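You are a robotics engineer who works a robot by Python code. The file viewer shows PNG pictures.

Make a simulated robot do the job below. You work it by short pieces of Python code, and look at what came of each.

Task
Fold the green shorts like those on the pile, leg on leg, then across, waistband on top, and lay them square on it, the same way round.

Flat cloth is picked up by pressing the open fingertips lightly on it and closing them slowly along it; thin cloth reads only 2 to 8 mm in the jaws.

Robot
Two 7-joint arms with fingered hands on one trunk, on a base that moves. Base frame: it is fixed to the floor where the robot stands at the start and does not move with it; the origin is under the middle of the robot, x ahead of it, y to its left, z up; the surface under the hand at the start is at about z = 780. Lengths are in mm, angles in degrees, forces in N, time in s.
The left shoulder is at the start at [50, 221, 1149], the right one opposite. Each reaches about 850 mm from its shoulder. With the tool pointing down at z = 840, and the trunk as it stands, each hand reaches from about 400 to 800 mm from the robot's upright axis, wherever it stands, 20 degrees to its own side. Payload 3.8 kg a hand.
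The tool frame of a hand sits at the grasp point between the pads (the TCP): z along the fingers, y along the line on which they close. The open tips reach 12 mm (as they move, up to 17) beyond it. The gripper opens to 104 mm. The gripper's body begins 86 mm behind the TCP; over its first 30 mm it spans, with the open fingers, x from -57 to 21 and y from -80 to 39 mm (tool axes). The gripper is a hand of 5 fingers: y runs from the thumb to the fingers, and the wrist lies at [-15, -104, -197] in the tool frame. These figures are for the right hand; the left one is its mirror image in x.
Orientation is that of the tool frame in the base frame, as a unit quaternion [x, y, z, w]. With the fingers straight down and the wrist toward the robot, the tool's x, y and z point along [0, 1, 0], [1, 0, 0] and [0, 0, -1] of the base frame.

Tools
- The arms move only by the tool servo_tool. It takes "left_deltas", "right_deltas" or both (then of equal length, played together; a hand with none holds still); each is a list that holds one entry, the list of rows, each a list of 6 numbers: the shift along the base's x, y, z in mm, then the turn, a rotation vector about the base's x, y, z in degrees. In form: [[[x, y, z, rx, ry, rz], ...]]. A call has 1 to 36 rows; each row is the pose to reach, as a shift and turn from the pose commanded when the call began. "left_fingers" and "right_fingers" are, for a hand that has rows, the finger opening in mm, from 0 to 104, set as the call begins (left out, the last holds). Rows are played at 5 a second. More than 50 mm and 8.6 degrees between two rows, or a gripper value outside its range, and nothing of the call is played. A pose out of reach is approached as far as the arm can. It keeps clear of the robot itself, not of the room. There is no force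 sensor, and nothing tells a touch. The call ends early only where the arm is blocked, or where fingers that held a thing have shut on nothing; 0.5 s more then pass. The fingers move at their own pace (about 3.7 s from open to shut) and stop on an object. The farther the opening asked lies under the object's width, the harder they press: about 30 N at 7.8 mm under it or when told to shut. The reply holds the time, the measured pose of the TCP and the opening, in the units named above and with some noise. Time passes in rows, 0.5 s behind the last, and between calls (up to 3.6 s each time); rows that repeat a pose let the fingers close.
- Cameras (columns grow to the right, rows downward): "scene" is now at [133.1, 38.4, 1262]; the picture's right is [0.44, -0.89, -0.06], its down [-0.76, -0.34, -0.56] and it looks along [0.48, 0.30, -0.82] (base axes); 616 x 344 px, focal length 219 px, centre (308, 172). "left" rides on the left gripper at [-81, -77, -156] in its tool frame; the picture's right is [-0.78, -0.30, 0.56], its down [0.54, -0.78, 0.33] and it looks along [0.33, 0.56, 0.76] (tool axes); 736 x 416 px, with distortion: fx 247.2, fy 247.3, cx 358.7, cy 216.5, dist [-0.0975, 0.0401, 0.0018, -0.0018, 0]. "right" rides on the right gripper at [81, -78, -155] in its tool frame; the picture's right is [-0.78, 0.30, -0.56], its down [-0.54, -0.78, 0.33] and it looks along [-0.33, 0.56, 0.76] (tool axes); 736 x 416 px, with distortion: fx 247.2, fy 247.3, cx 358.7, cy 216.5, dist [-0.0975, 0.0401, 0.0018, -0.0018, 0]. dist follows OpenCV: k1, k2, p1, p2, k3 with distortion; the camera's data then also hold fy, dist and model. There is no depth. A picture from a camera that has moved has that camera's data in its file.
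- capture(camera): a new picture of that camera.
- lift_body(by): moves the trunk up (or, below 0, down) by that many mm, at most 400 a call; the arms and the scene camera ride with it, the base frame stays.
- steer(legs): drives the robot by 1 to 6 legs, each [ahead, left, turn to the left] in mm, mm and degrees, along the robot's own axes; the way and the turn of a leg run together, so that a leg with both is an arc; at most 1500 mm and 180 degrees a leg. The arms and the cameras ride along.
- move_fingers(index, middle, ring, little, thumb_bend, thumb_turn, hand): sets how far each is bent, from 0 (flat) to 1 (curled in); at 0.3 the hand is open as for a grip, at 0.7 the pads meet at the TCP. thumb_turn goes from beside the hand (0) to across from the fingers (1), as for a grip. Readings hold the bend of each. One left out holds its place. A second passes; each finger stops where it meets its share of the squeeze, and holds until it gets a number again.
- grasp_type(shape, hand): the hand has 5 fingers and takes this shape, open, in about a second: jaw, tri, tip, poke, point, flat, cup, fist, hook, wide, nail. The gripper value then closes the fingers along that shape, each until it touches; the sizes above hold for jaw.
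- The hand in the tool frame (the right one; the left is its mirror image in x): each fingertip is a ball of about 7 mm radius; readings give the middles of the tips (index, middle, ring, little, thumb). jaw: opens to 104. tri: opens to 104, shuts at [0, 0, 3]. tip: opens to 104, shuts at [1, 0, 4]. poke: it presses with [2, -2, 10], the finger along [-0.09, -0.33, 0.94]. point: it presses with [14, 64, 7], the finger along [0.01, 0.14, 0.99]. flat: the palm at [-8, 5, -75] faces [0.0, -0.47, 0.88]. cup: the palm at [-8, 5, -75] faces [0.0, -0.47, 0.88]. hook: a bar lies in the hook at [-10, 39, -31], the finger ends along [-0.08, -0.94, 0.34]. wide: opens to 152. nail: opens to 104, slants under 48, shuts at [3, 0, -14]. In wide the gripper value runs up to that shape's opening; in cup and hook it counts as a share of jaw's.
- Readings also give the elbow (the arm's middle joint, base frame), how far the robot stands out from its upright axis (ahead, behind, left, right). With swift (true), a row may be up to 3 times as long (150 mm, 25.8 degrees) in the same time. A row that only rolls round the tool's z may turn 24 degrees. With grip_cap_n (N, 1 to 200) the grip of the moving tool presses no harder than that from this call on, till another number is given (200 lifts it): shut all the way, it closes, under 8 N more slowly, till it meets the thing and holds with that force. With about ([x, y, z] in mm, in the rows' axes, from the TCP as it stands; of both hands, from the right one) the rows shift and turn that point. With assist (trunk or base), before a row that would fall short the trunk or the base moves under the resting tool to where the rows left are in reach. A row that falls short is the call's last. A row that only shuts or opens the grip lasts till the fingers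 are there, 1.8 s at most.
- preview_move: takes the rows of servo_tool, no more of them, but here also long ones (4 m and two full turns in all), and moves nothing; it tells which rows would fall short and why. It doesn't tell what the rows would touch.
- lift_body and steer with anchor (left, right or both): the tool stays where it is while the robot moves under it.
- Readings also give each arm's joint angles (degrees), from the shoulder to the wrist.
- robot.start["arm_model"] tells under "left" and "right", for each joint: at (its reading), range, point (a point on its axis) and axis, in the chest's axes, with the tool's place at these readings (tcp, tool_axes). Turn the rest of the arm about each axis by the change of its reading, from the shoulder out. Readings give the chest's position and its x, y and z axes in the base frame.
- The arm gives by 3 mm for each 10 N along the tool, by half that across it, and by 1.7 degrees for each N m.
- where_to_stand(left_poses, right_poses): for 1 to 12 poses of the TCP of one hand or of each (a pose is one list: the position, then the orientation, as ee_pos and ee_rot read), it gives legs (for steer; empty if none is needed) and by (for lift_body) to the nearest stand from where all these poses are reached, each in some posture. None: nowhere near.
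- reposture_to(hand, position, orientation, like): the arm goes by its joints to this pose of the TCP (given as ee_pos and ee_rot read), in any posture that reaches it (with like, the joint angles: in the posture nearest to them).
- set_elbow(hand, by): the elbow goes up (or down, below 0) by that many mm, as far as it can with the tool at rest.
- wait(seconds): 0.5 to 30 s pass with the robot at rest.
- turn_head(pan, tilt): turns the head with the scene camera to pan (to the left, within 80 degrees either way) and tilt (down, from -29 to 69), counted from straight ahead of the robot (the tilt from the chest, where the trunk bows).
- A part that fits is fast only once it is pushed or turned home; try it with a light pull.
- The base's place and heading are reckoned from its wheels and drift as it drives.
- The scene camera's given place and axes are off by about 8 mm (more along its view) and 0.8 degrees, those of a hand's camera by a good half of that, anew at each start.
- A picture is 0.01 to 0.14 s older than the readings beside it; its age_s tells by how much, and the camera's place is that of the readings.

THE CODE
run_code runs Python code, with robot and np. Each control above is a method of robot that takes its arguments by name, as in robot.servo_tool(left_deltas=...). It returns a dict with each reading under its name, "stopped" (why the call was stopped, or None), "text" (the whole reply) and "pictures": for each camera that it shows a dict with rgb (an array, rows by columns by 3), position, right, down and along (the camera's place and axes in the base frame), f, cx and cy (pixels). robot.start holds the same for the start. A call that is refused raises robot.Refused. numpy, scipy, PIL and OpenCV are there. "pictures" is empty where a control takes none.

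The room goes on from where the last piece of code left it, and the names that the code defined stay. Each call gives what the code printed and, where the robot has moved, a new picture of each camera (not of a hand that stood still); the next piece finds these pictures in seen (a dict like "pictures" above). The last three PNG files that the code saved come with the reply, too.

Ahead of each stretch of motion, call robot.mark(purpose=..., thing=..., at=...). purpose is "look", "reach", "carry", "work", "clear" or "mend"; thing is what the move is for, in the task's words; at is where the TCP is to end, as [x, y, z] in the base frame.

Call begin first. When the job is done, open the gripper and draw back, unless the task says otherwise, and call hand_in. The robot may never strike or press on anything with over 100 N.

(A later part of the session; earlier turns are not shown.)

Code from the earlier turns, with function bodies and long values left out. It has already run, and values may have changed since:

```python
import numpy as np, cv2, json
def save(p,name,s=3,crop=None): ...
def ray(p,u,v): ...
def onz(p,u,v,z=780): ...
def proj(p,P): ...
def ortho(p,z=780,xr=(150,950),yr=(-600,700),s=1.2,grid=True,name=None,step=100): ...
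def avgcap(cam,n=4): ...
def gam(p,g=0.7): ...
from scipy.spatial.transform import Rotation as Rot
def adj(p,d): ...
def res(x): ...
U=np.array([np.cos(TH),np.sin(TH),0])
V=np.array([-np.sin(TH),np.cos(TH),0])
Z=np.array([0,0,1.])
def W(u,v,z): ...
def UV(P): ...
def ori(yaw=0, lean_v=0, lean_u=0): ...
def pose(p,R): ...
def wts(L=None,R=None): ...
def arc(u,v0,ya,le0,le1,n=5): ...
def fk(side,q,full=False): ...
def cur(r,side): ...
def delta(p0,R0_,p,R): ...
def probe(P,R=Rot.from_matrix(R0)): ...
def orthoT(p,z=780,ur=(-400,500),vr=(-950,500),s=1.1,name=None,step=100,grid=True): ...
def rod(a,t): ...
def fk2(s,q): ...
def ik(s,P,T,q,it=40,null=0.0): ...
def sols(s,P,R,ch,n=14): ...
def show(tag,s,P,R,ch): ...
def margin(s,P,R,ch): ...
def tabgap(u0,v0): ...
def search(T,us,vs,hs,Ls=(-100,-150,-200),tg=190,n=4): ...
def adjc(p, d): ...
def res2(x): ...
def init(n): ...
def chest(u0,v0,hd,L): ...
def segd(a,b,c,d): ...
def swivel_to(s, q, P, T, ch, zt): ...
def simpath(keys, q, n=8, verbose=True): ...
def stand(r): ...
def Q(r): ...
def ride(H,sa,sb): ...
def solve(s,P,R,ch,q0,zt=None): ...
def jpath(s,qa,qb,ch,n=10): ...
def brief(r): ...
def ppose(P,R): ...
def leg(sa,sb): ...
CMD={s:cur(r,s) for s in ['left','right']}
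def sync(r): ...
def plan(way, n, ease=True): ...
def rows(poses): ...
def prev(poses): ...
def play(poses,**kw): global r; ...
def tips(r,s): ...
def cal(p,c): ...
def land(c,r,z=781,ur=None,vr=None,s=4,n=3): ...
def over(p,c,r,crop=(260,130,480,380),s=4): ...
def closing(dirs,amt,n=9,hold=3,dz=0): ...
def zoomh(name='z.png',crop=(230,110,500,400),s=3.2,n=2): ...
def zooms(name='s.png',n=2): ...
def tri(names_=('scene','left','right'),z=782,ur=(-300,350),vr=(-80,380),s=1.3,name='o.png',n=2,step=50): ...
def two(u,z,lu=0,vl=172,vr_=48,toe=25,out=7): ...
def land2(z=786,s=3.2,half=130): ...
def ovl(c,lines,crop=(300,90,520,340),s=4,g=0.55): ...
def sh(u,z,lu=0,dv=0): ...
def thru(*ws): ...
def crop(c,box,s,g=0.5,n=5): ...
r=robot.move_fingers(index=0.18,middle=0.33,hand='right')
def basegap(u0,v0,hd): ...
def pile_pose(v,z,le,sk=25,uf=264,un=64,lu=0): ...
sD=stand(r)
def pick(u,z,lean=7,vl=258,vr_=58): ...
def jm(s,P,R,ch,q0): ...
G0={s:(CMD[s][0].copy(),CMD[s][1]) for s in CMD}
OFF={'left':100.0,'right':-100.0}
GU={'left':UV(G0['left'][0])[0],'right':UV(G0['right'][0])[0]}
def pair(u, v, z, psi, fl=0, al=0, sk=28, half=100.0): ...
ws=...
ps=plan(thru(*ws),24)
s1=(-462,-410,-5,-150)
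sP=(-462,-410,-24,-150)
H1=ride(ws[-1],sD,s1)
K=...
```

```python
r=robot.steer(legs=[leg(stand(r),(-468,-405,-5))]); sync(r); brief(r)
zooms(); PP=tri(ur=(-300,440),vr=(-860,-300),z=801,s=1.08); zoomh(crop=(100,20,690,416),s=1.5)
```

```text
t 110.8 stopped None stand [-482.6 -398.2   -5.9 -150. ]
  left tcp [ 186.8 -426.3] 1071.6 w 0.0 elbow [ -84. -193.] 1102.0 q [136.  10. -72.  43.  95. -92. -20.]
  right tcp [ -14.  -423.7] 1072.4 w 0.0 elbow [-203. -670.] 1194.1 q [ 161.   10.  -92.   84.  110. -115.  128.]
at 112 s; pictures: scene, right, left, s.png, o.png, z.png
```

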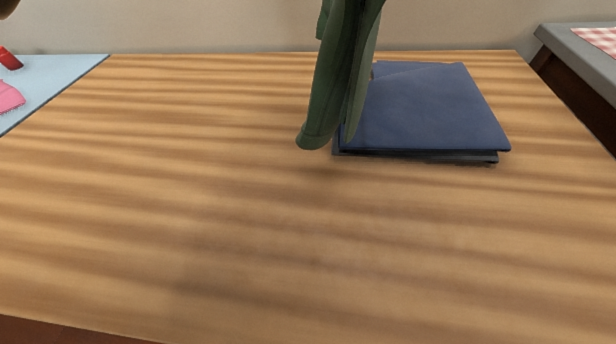

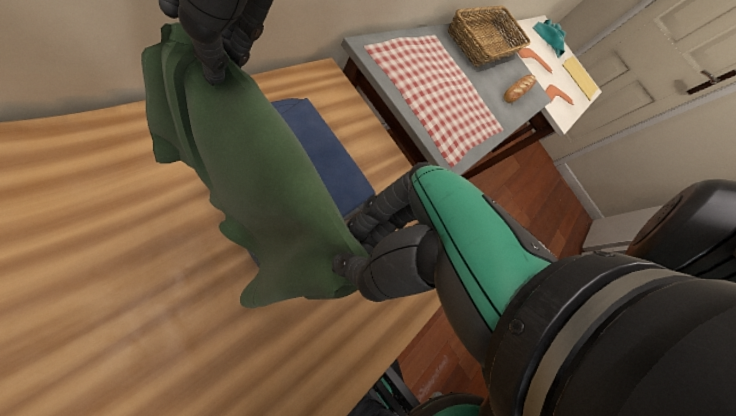

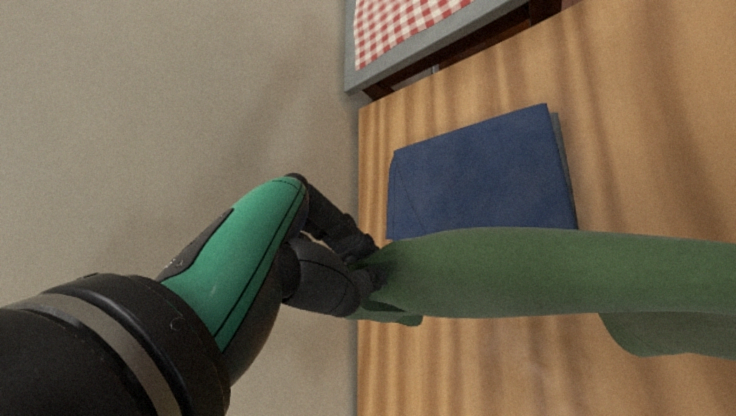

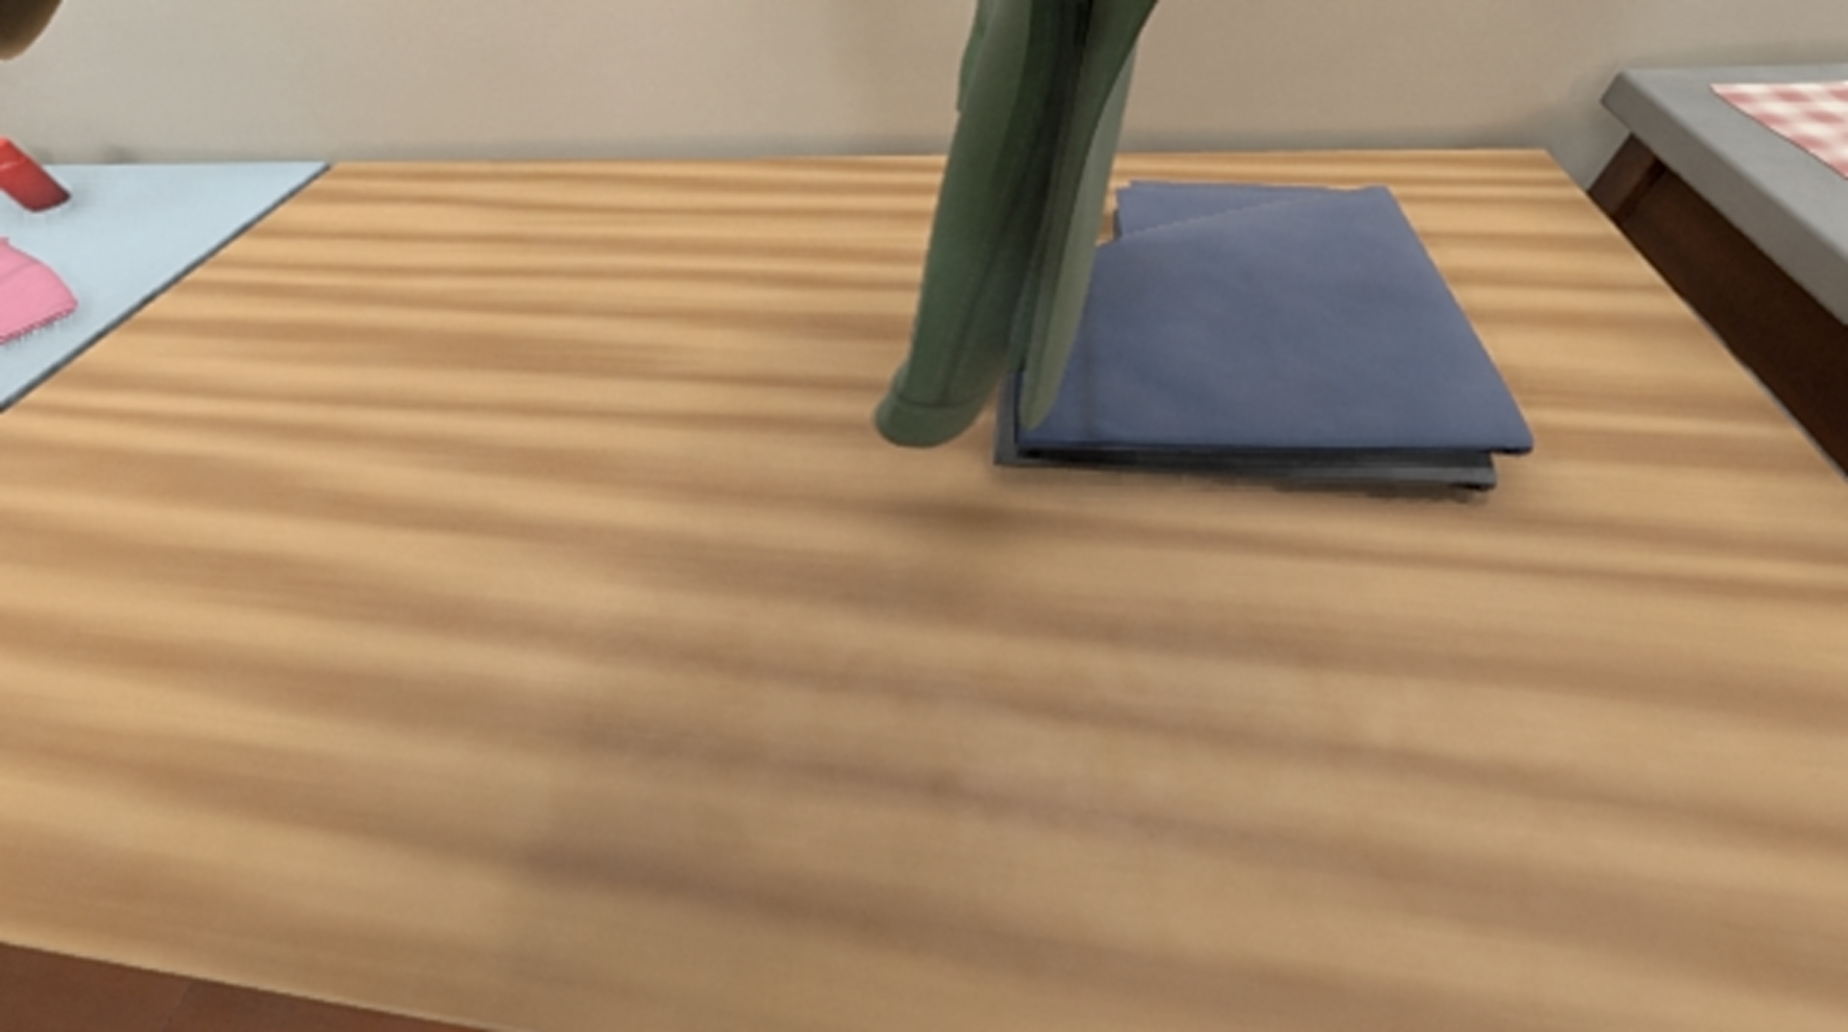

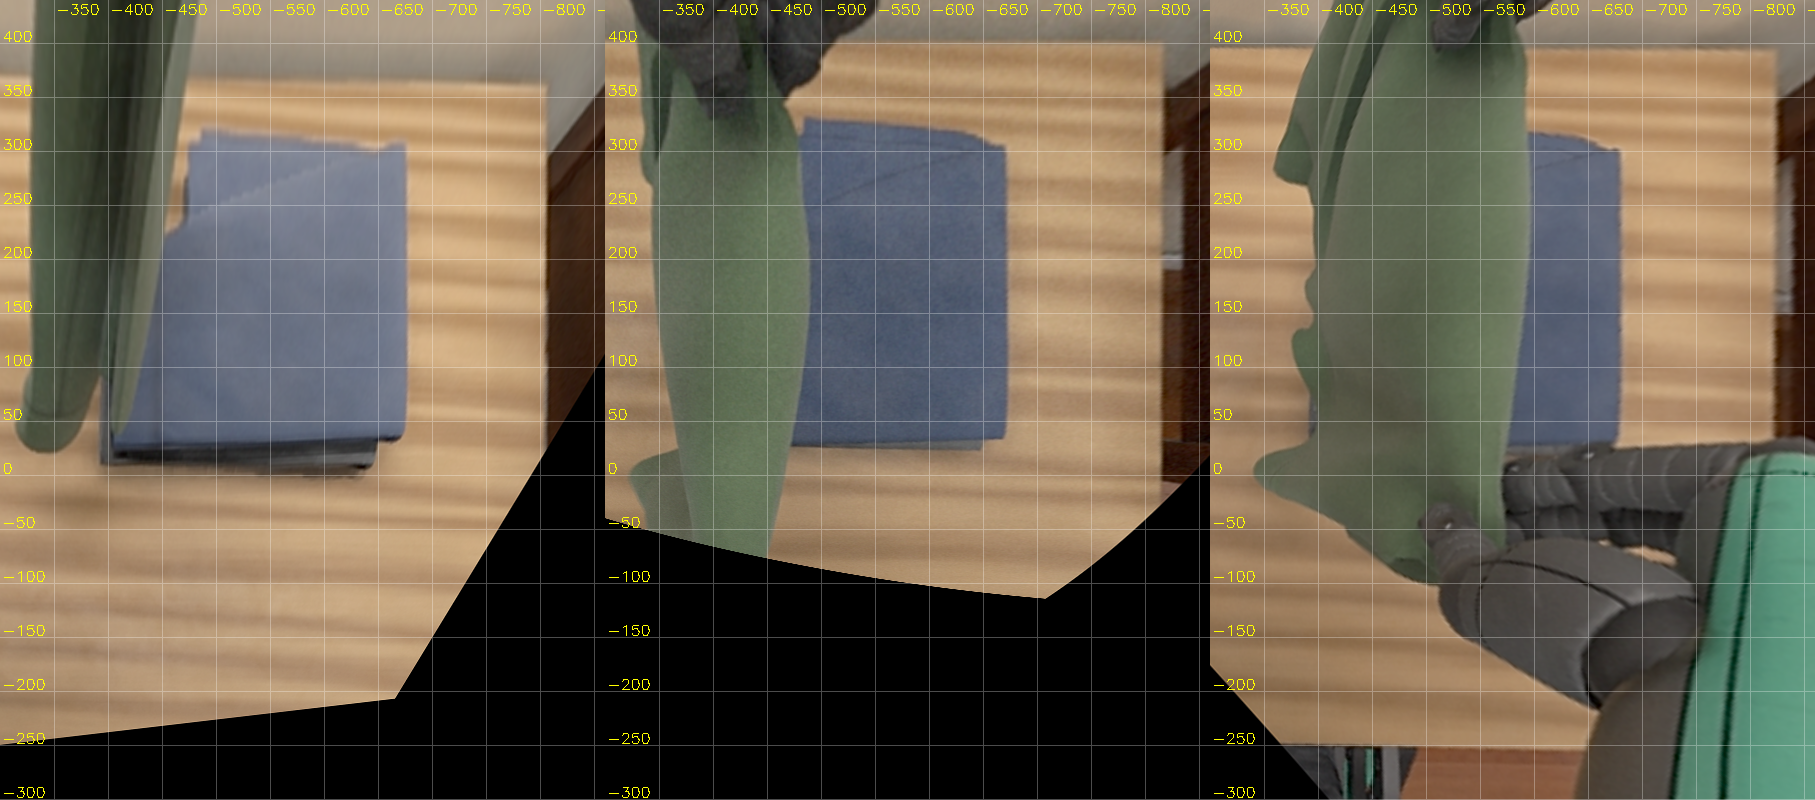

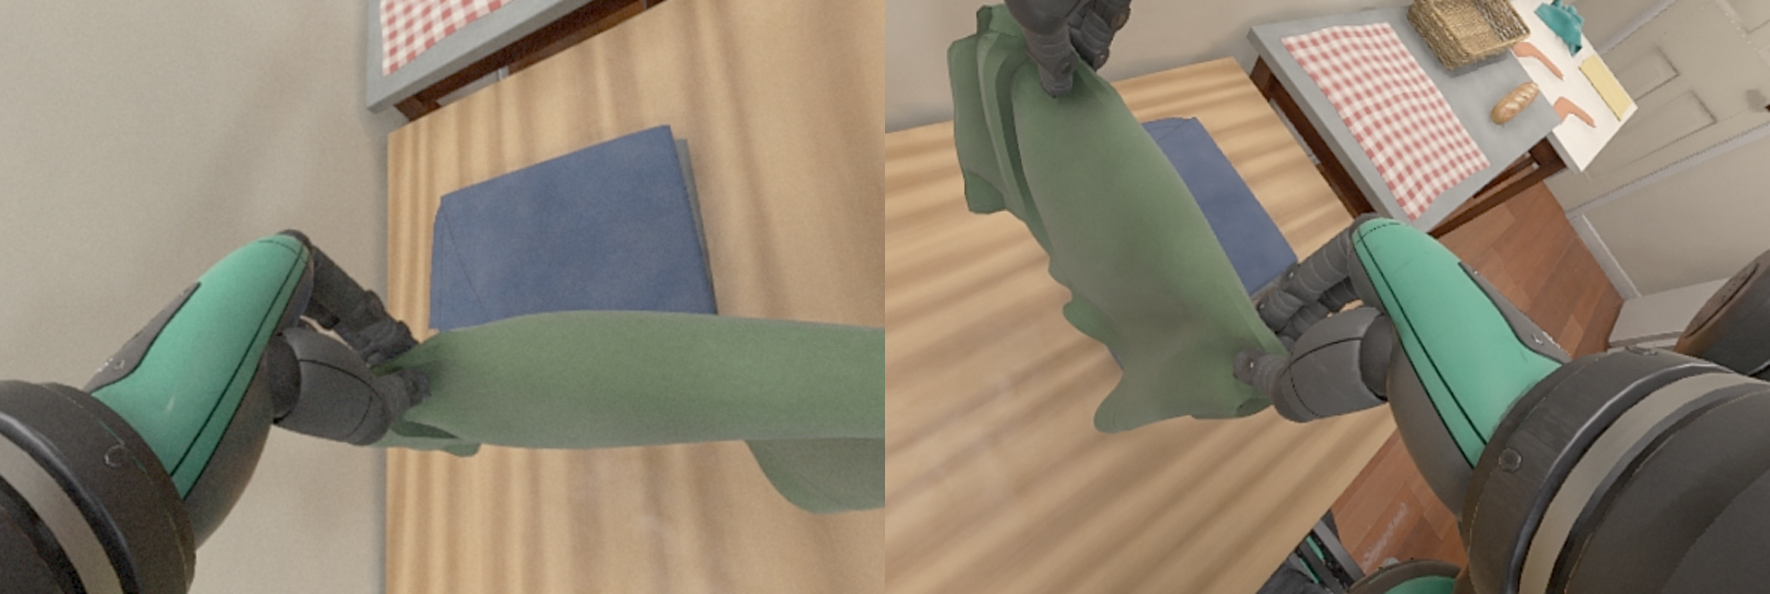

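```python
r=robot.steer(legs=[leg(stand(r),(-460,-412,-23.5))],anchor='both'); sync(r); brief(r)
zooms(); PP=tri(ur=(-300,440),vr=(-860,-300),z=801,s=1.08)
print(np.linalg.norm(CMD['left'][0]-CMD['right'][0]))
```

```text
t 118.5 stopped None stand [-456.4 -412.5  -23.1 -149. ]
  left tcp [ 186.8 -427.7] 1072.0 w 0.0 elbow [  -8. -156.] 1070.0 q [135.  47. -70.  78.  95. -98.  -6.]
  right tcp [ -14.4 -425. ] 1072.3 w 0.0 elbow [-248. -650.] 1191.2 q [ 162.  -12.  -85.   68.  109. -112.  120.]
201.1710217700352
at 119 s; pictures: scene, s.png, o.png
```

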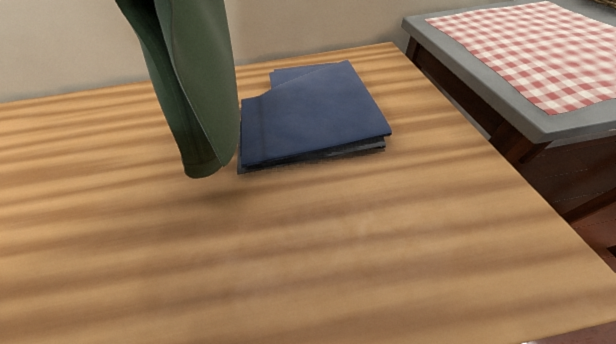

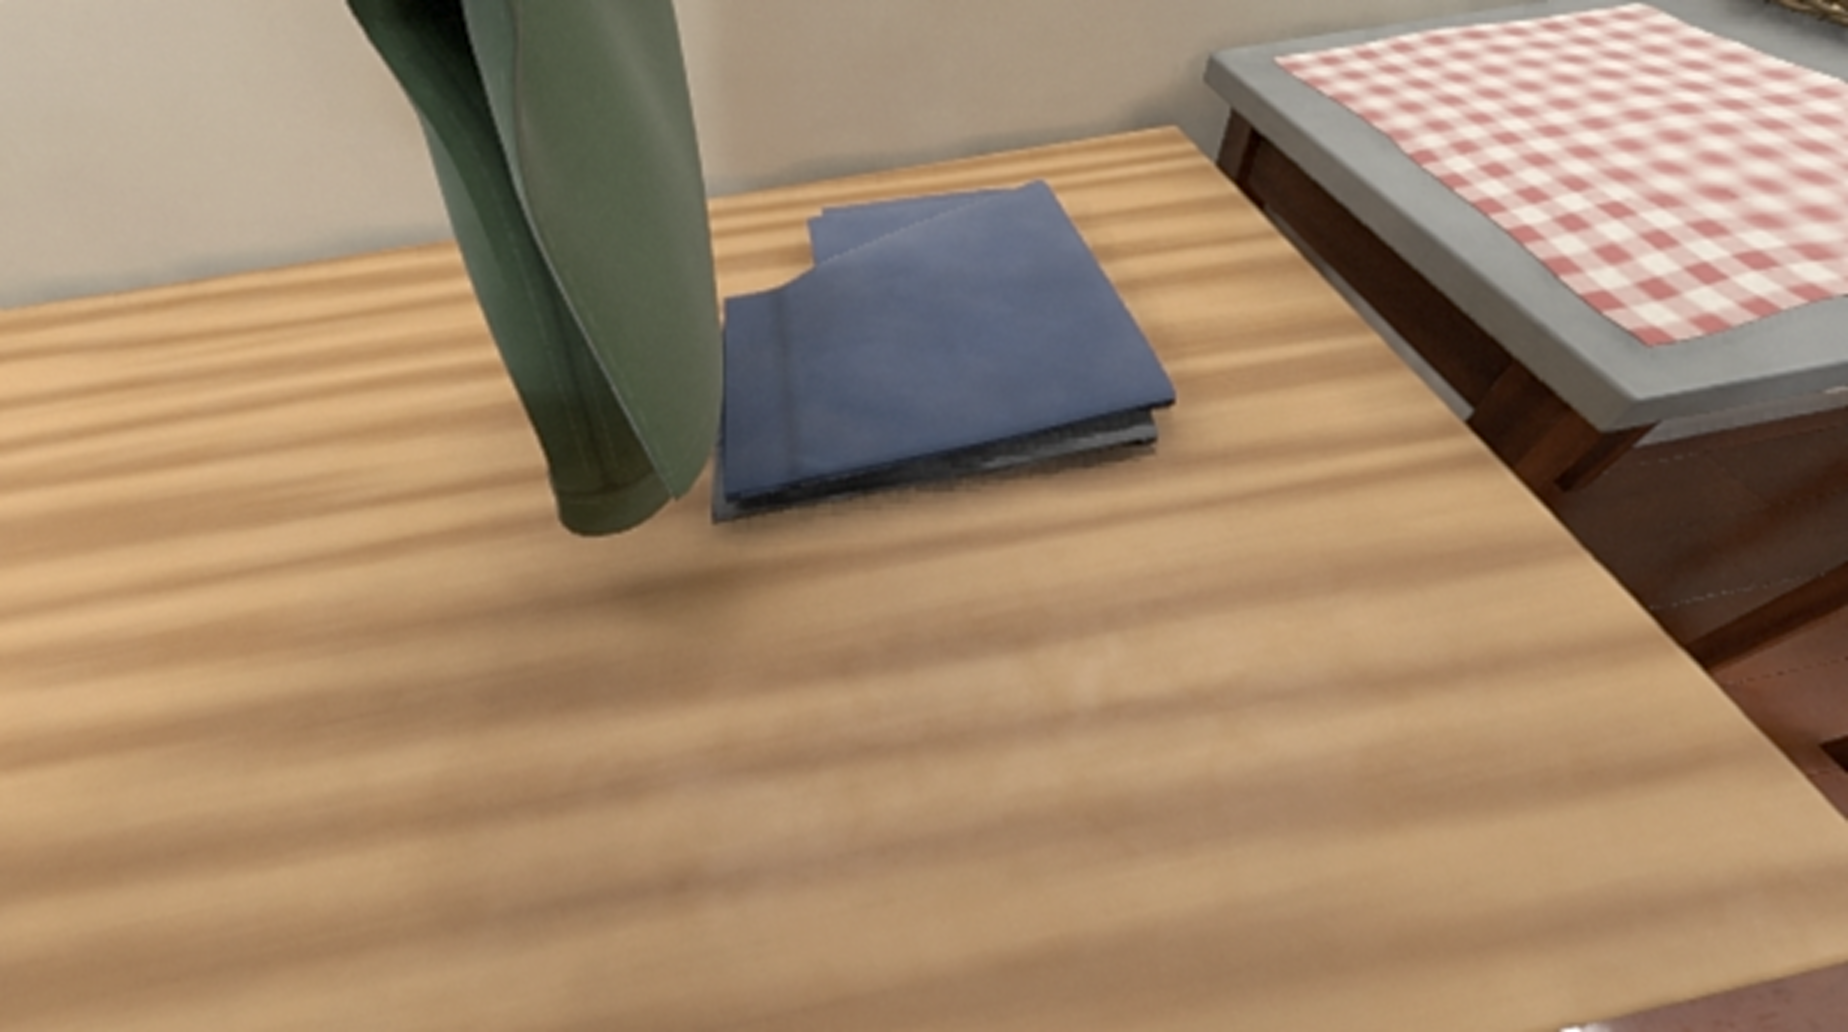

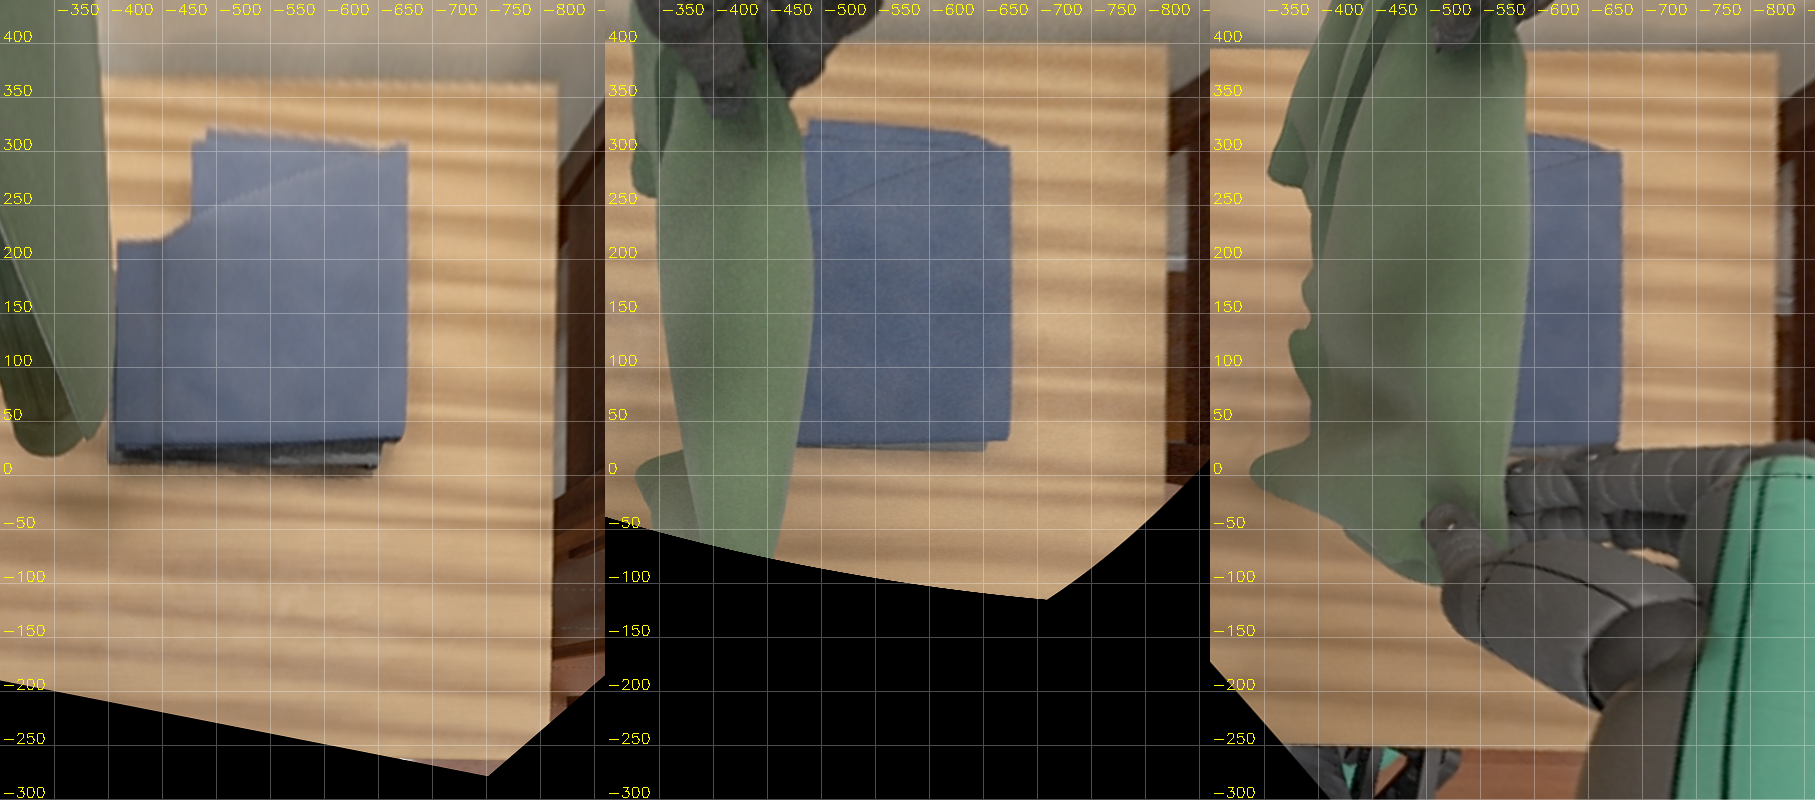

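```python
import inspect
brief(r)
print({k:(UV(v[0]),v[0][2]) for k,v in CMD.items()})
zooms()
zoomh()
```

```text
t 118.5 stopped None stand [-456.4 -412.5  -23.1 -149. ]
  left tcp [ 186.8 -427.7] 1072.0 w 0.0 elbow [  -8. -156.] 1070.0 q [135.  47. -70.  78.  95. -98.  -6.]
  right tcp [ -14.4 -425. ] 1072.3 w 0.0 elbow [-248. -650.] 1191.2 q [ 162.  -12.  -85.   68.  109. -112.  120.]
{'left': (array([ 186.8, -427.7]), np.float64(1072.0)), 'right': (array([ -14.4, -425. ]), np.float64(1072.3))}
at 120 s; pictures: s.png, z.png
```

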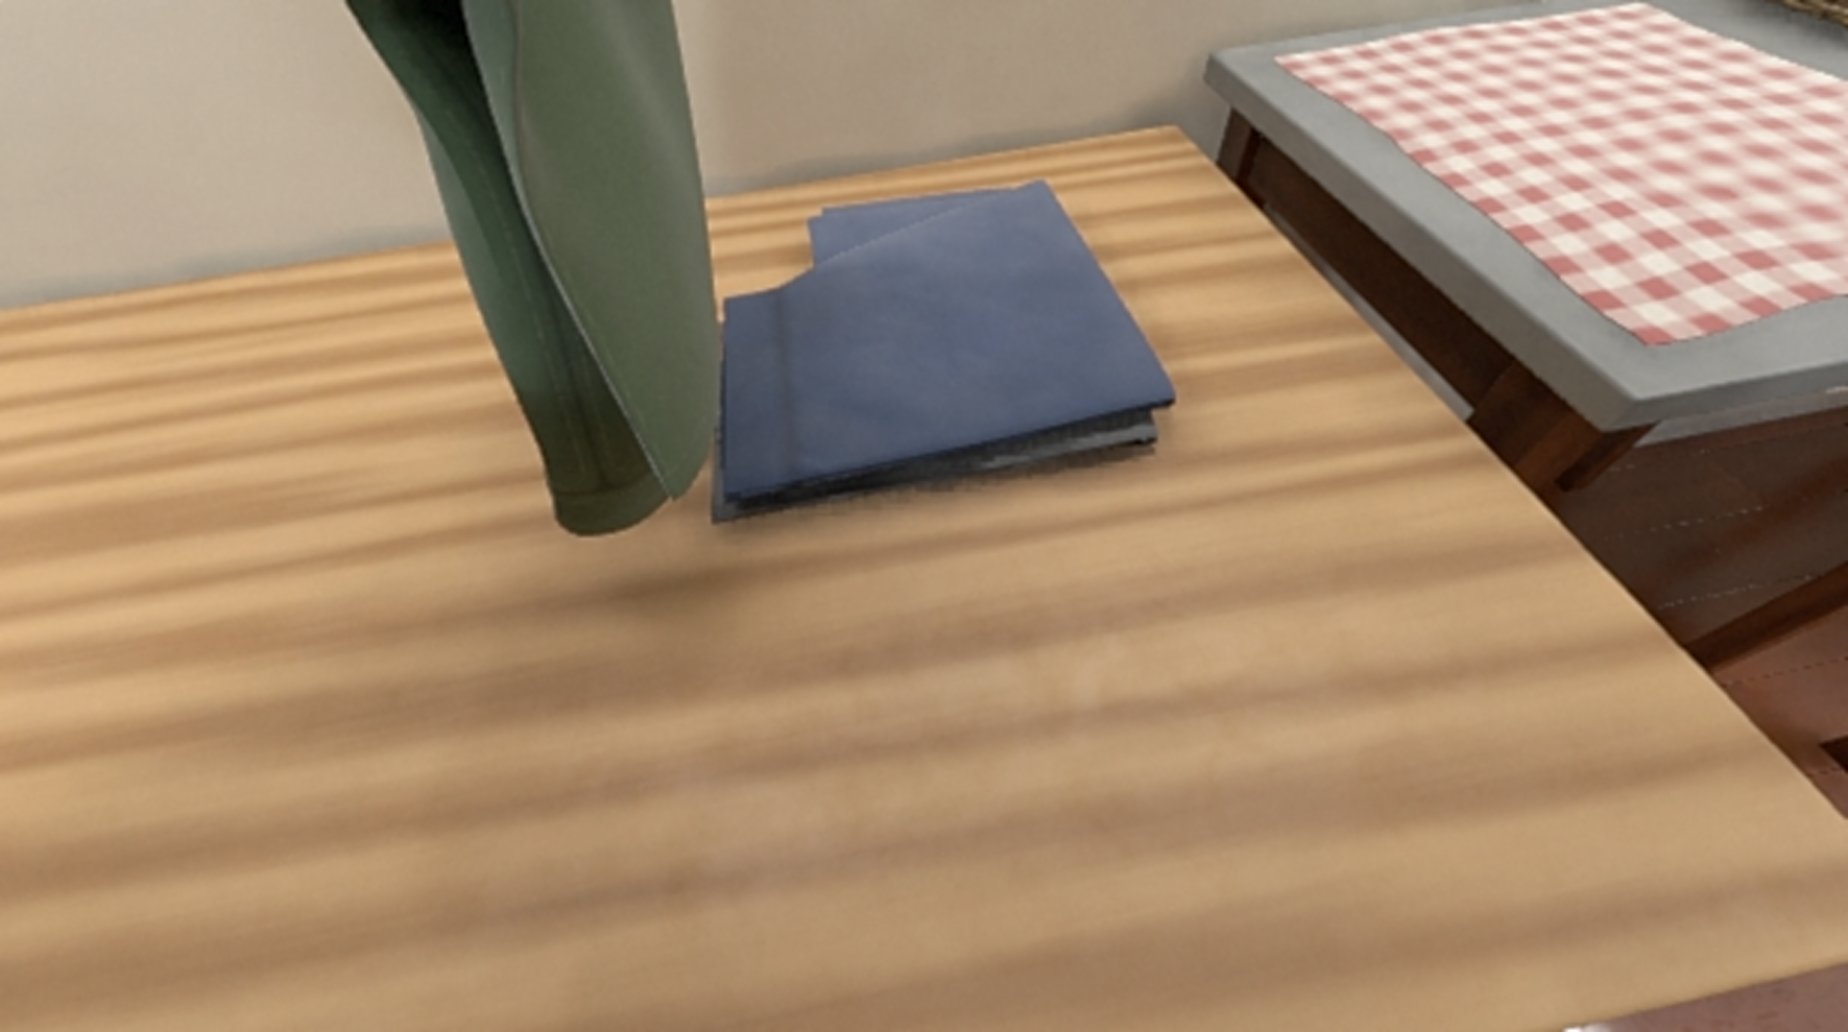

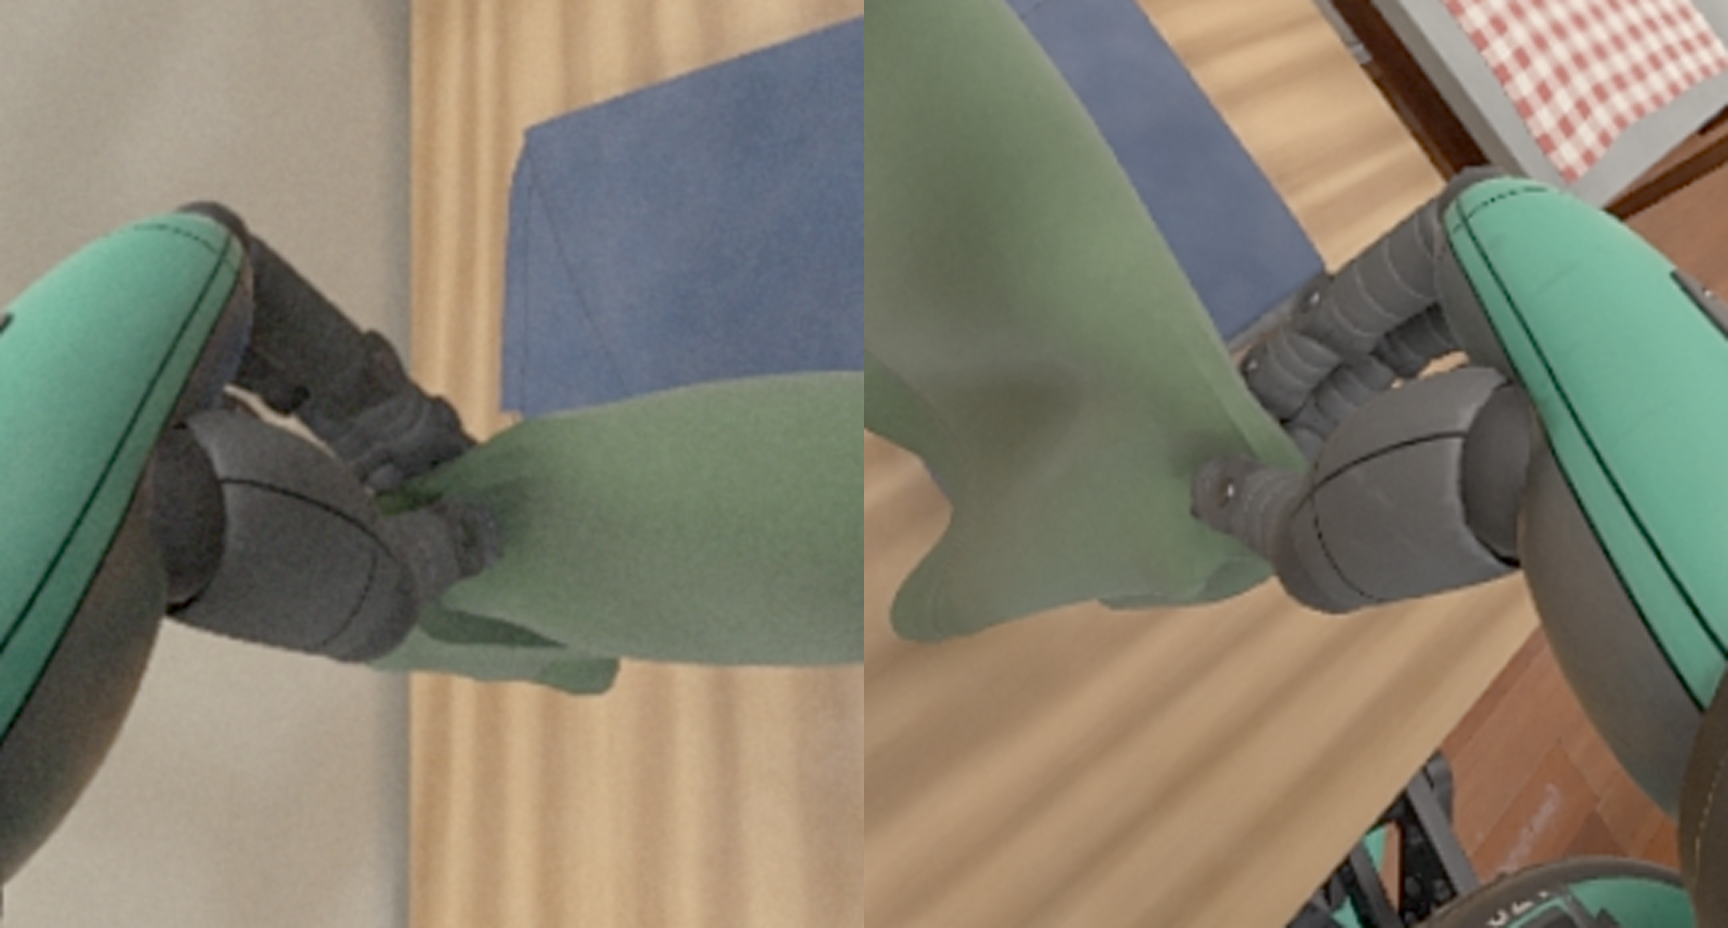

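```python
PP={}
for c in ['scene','left','right']:
    p,_=avgcap(c,2); PP[c]=p
save(gam(PP['left'],0.7),'l.png',2); save(gam(PP['right'],0.7),'r.png',2)
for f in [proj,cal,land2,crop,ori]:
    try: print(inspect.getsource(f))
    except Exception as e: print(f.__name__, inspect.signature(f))
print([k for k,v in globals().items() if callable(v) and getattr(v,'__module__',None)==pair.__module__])
for c in PP: print(c,UV(np.array(PP[c]['position'])),PP[c]['position'][2])
```

```text
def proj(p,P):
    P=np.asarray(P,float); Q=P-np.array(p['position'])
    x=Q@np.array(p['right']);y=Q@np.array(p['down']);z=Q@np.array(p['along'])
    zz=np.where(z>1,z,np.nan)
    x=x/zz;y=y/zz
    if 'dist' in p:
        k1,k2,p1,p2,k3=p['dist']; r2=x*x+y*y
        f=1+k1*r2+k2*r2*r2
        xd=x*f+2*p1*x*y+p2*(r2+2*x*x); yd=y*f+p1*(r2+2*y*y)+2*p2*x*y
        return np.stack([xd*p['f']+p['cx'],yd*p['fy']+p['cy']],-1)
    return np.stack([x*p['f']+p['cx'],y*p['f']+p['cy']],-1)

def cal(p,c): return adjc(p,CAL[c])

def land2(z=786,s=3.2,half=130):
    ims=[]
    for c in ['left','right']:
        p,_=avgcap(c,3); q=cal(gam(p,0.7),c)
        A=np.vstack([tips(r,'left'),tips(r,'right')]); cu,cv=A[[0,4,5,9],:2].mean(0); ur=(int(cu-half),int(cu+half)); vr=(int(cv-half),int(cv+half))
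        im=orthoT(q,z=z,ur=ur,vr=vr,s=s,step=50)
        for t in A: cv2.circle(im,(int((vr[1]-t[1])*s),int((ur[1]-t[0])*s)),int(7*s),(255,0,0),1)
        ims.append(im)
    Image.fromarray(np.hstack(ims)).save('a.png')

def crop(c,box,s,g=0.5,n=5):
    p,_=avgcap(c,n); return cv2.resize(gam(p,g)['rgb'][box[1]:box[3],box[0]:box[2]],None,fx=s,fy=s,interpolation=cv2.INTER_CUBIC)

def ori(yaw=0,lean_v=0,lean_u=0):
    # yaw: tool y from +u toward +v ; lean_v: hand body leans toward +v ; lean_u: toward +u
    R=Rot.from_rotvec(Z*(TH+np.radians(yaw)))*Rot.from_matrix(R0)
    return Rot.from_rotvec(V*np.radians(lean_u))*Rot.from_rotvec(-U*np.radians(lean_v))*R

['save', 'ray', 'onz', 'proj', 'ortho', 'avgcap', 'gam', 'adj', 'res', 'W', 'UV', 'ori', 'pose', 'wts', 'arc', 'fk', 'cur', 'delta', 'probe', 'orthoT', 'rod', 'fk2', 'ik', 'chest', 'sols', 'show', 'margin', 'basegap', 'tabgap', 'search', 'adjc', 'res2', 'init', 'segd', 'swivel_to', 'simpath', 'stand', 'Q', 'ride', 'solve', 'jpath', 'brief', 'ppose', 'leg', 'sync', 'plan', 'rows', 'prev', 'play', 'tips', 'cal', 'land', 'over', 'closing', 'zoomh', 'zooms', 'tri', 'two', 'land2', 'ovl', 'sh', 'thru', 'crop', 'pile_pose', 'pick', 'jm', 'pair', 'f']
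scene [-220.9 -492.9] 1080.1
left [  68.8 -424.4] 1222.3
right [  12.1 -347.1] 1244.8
at 120 s; pictures: l.png, r.png
```

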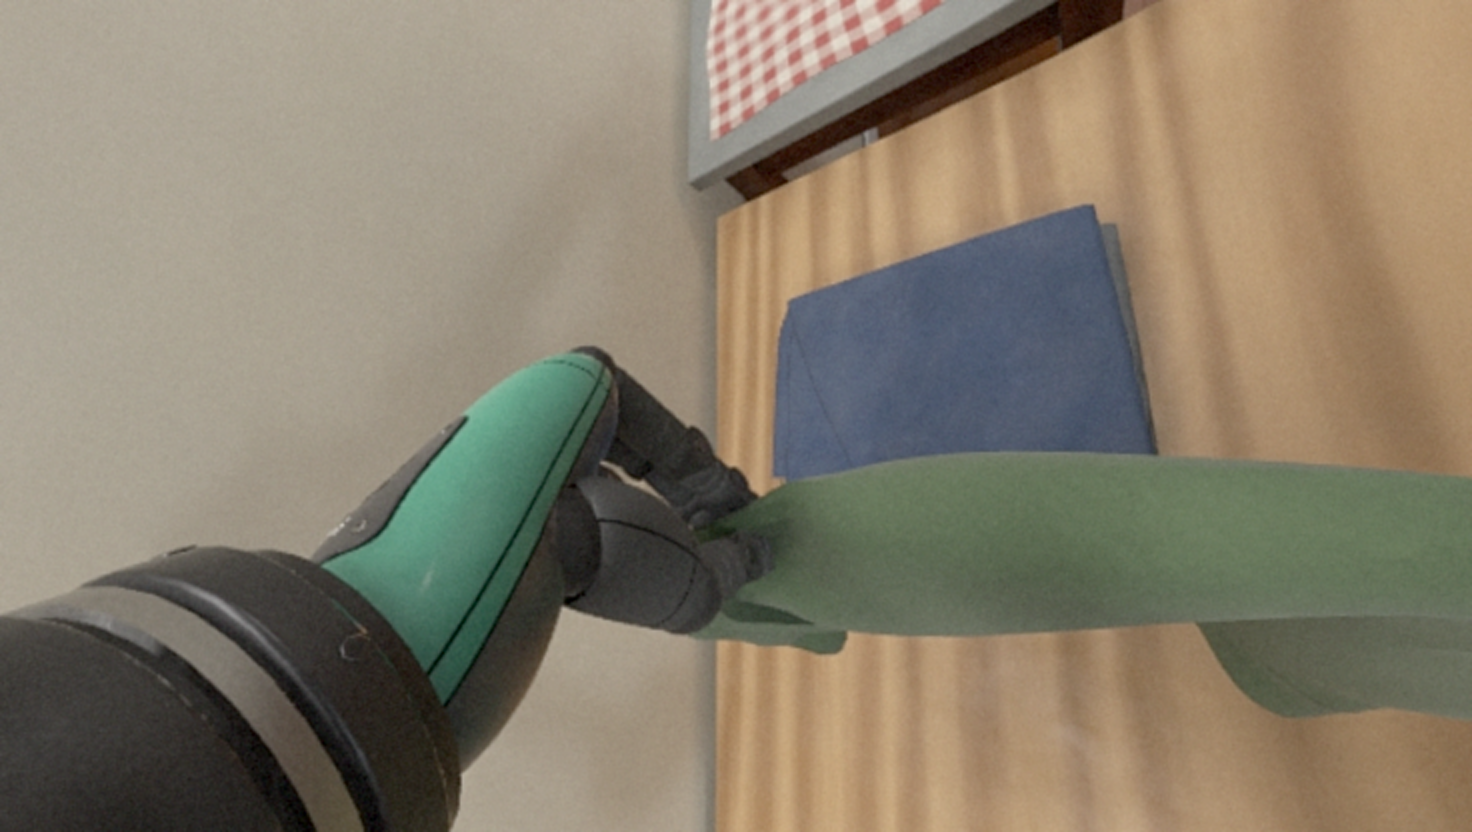

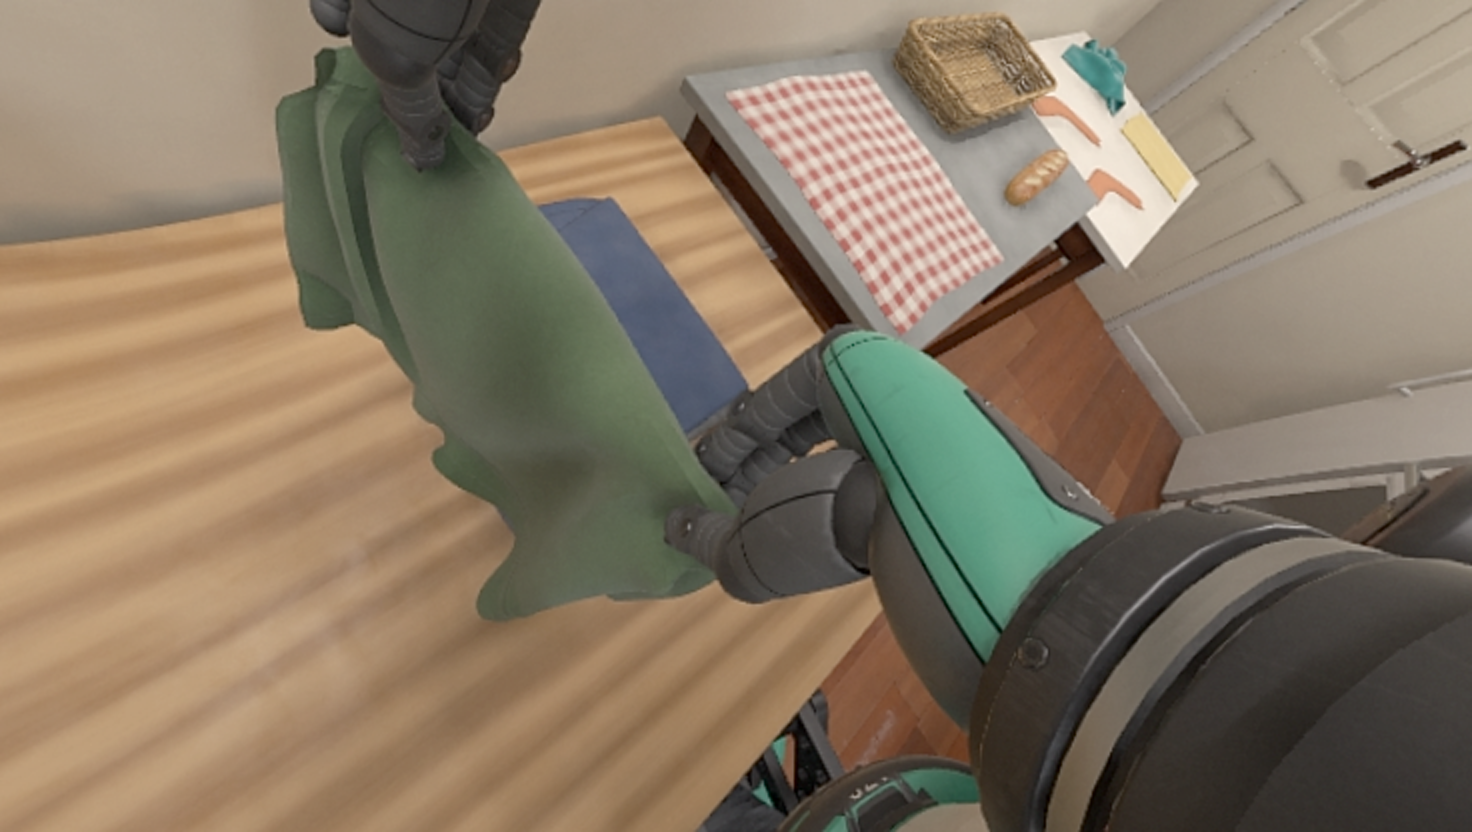

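```python
def at(c,px,z,s):
    P=onz(cal(PP[c],c),px[0]/s,px[1]/s,z) if len(inspect.signature(onz).parameters)==4 else onz(cal(PP[c],c),(px[0]/s,px[1]/s),z)
    return np.round(UV(P))
for z in [827,850]:
    print(z,'right',[at('right',q,z,2) for q in [(490,617),(478,600),(512,540),(435,465),(440,432),(415,400),(355,322),(305,325)]])
    print(z,'scene',[at('scene',q,z,3) for q in [(590,535),(550,500),(675,497)]])
    print(z,'left',[at('left',q,z,2) for q in [(840,650),(1290,715),(1200,622)]])
print('hem',[at('scene',(675,497),z,3) for z in (880,900,920)])
```

```text
827 right [array([  -4., -342.]), array([  12., -342.]), array([  34., -386.]), array([ 116., -372.]), array([ 137., -389.]), array([ 170., -387.]), array([ 251., -383.]), array([ 263., -352.])]
827 scene [array([  -4., -349.]), array([  24., -326.]), array([  10., -390.])]
827 left [array([ 252., -336.]), array([   1., -334.]), array([  25., -375.])]
850 right [array([  -3., -343.]), array([  11., -343.]), array([  33., -384.]), array([ 110., -371.]), array([ 130., -386.]), array([ 161., -385.]), array([ 237., -381.]), array([ 249., -352.])]
850 scene [array([ -24., -362.]), array([   2., -341.]), array([ -11., -399.])]
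850 left [array([ 241., -341.]), array([   5., -339.]), array([  28., -378.])]
hem [array([ -39., -411.]), array([ -57., -419.]), array([ -75., -427.])]
at 120 s; pictures: none, as the robot has not moved
```

```python
def pair2(u,v,z,fl,al,skl=28,skr=28,all_=None,half=100):
    a=pair(u,v,z,-90,fl,al if all_ is None else all_,skl,half); b=pair(u,v,z,-90,fl,al,skr,half)
    return {'left':a['left'],'right':b['right']}
for skl,all_ in [(28,5),(20,5),(16,8)]:
    way=thru(pair2(166,-424,1052,10,5,skl,28,all_),pair2(166,-468,975,12,5,skl,28,all_),pair2(166,-560,897,15,5,skl,28,all_),pair2(166,-643,823,18,5,skl,28,all_))
    ps=plan(way,24); print('==',skl,all_); prev(ps)
```

```text
== 28 5
right hand would fall short: row 4, 5, 6, 7 (row 4: the arm would meet the robot's body; short by 16.0 mm and 0.0 degrees; another posture of the arm reaches the last pose; with assist the robot looks for a place from which the rows are in reach)
== 20 5
right hand would fall short: row 4, 5, 6, 7 (row 4: the arm would meet the robot's body; short by 16.0 mm and 0.0 degrees; another posture of the arm reaches the last pose; with assist the robot looks for a place from which the rows are in reach)
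== 16 8
right hand would fall short: row 4, 5, 6, 7 (row 4: the arm would meet the robot's body; short by 16.0 mm and 0.0 degrees; another posture of the arm reaches the last pose; with assist the robot looks for a place from which the rows are in reach)
at 120 s; pictures: scene
```

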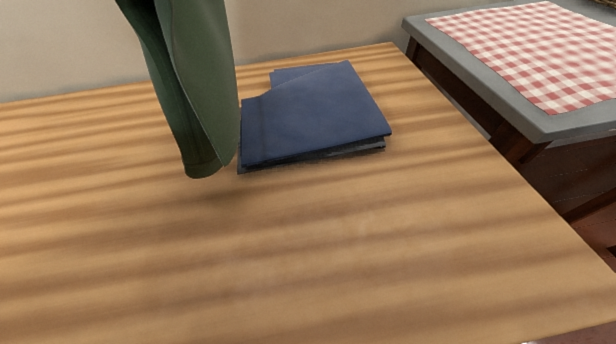

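```python
def tryway(keys,n=24):
    way=thru(*[pair2(*k) for k in keys]); ps=plan(way,n)
    t=robot.preview_move(**rows(ps))['text']; print('   ',' | '.join(l for l in t.split('\n') if 'fingertips at' not in l)[:330]); return ps
tail=[(166,-560,897,15,5,20,28),(166,-643,823,18,5,20,28)]
for k1,k2 in [((166,-440,1040,12,5,20,28),(166,-472,975,13,5,20,28)),
              ((160,-436,1035,14,5,20,28),(166,-472,975,14,5,20,28)),
              ((160,-430,1040,16,5,20,28),(166,-470,975,16,5,20,28)),
              ((160,-430,1040,10,5,20,22),(166,-470,975,12,5,20,25)),
              ((160,-430,1040,10,10,20,28),(166,-470,975,12,8,20,28)),
              ((160,-430,1040,10,0,20,28),(166,-470,975,12,2,20,28))]:
    print(k1,k2); tryway([k1,k2]+tail)
```

```text
(166, -440, 1040, 12, 5, 20, 28) (166, -472, 975, 13, 5, 20, 28)
    every row is in reach
(160, -436, 1035, 14, 5, 20, 28) (166, -472, 975, 14, 5, 20, 28)
    every row is in reach
(160, -430, 1040, 16, 5, 20, 28) (166, -470, 975, 16, 5, 20, 28)
    every row is in reach
(160, -430, 1040, 10, 5, 20, 22) (166, -470, 975, 12, 5, 20, 25)
    right hand would fall short: row 4, 5, 6, 7 (row 4: the arm would meet the robot's body; short by 8.0 mm and 0.0 degrees; another posture of the arm reaches the last pose; with assist the robot looks for a place from which the rows are in reach)
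(160, -430, 1040, 10, 10, 20, 28) (166, -470, 975, 12, 8, 20, 28)
    every row is in reach
(160, -430, 1040, 10, 0, 20, 28) (166, -470, 975, 12, 2, 20, 28)
    right hand would fall short: row 4, 5, 6, 7 (row 4: the arm would meet the robot's body; short by 7.0 mm and 0.0 degrees; another posture of the arm reaches the last pose; with assist the robot looks for a place from which the rows are in reach)
at 120 s; pictures: scene
```

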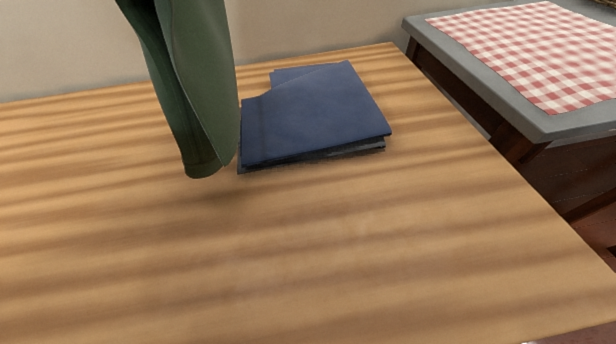

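```python
way=thru(pair2(146,-432,1040,13,6,23,28),pair2(161,-468,980,14,6,20,28))
ps=plan(way,12)
if prev(ps):
    robot.mark(purpose='carry',thing='green shorts',at=[float(x) for x in pair2(163,-643,823,18,5,20,28)['right'][0]])
    play(ps)
    zooms()
    for c in ['left','right']:
        p,_=avgcap(c,2); PP[c]=p
    save(gam(PP['left'],0.7),'l.png',2); save(gam(PP['right'],0.7),'r.png',2)
```

```text
every row is in reach
t 123.1 stopped None stand [-456.4 -412.5  -23.1 -149. ]
  left tcp [ 261.6 -469.9] 979.5 w 0.0 elbow [  13. -206.] 1046.9 q [127.  38. -76.  64.  91. -89. -22.]
  right tcp [  61.  -466.6] 979.6 w 0.0 elbow [-214. -696.] 1152.9 q [151.  -6. -94.  76. 100. -97. 122.]
  err left [ 0.7 -0.3 -0.5] [0.3 0.1 0.1]
  err right [ 0.1 -0.1 -0.4] [-0.1 -0.1  0.3]
at 124 s; pictures: scene, right, left, s.png, l.png, r.png
```

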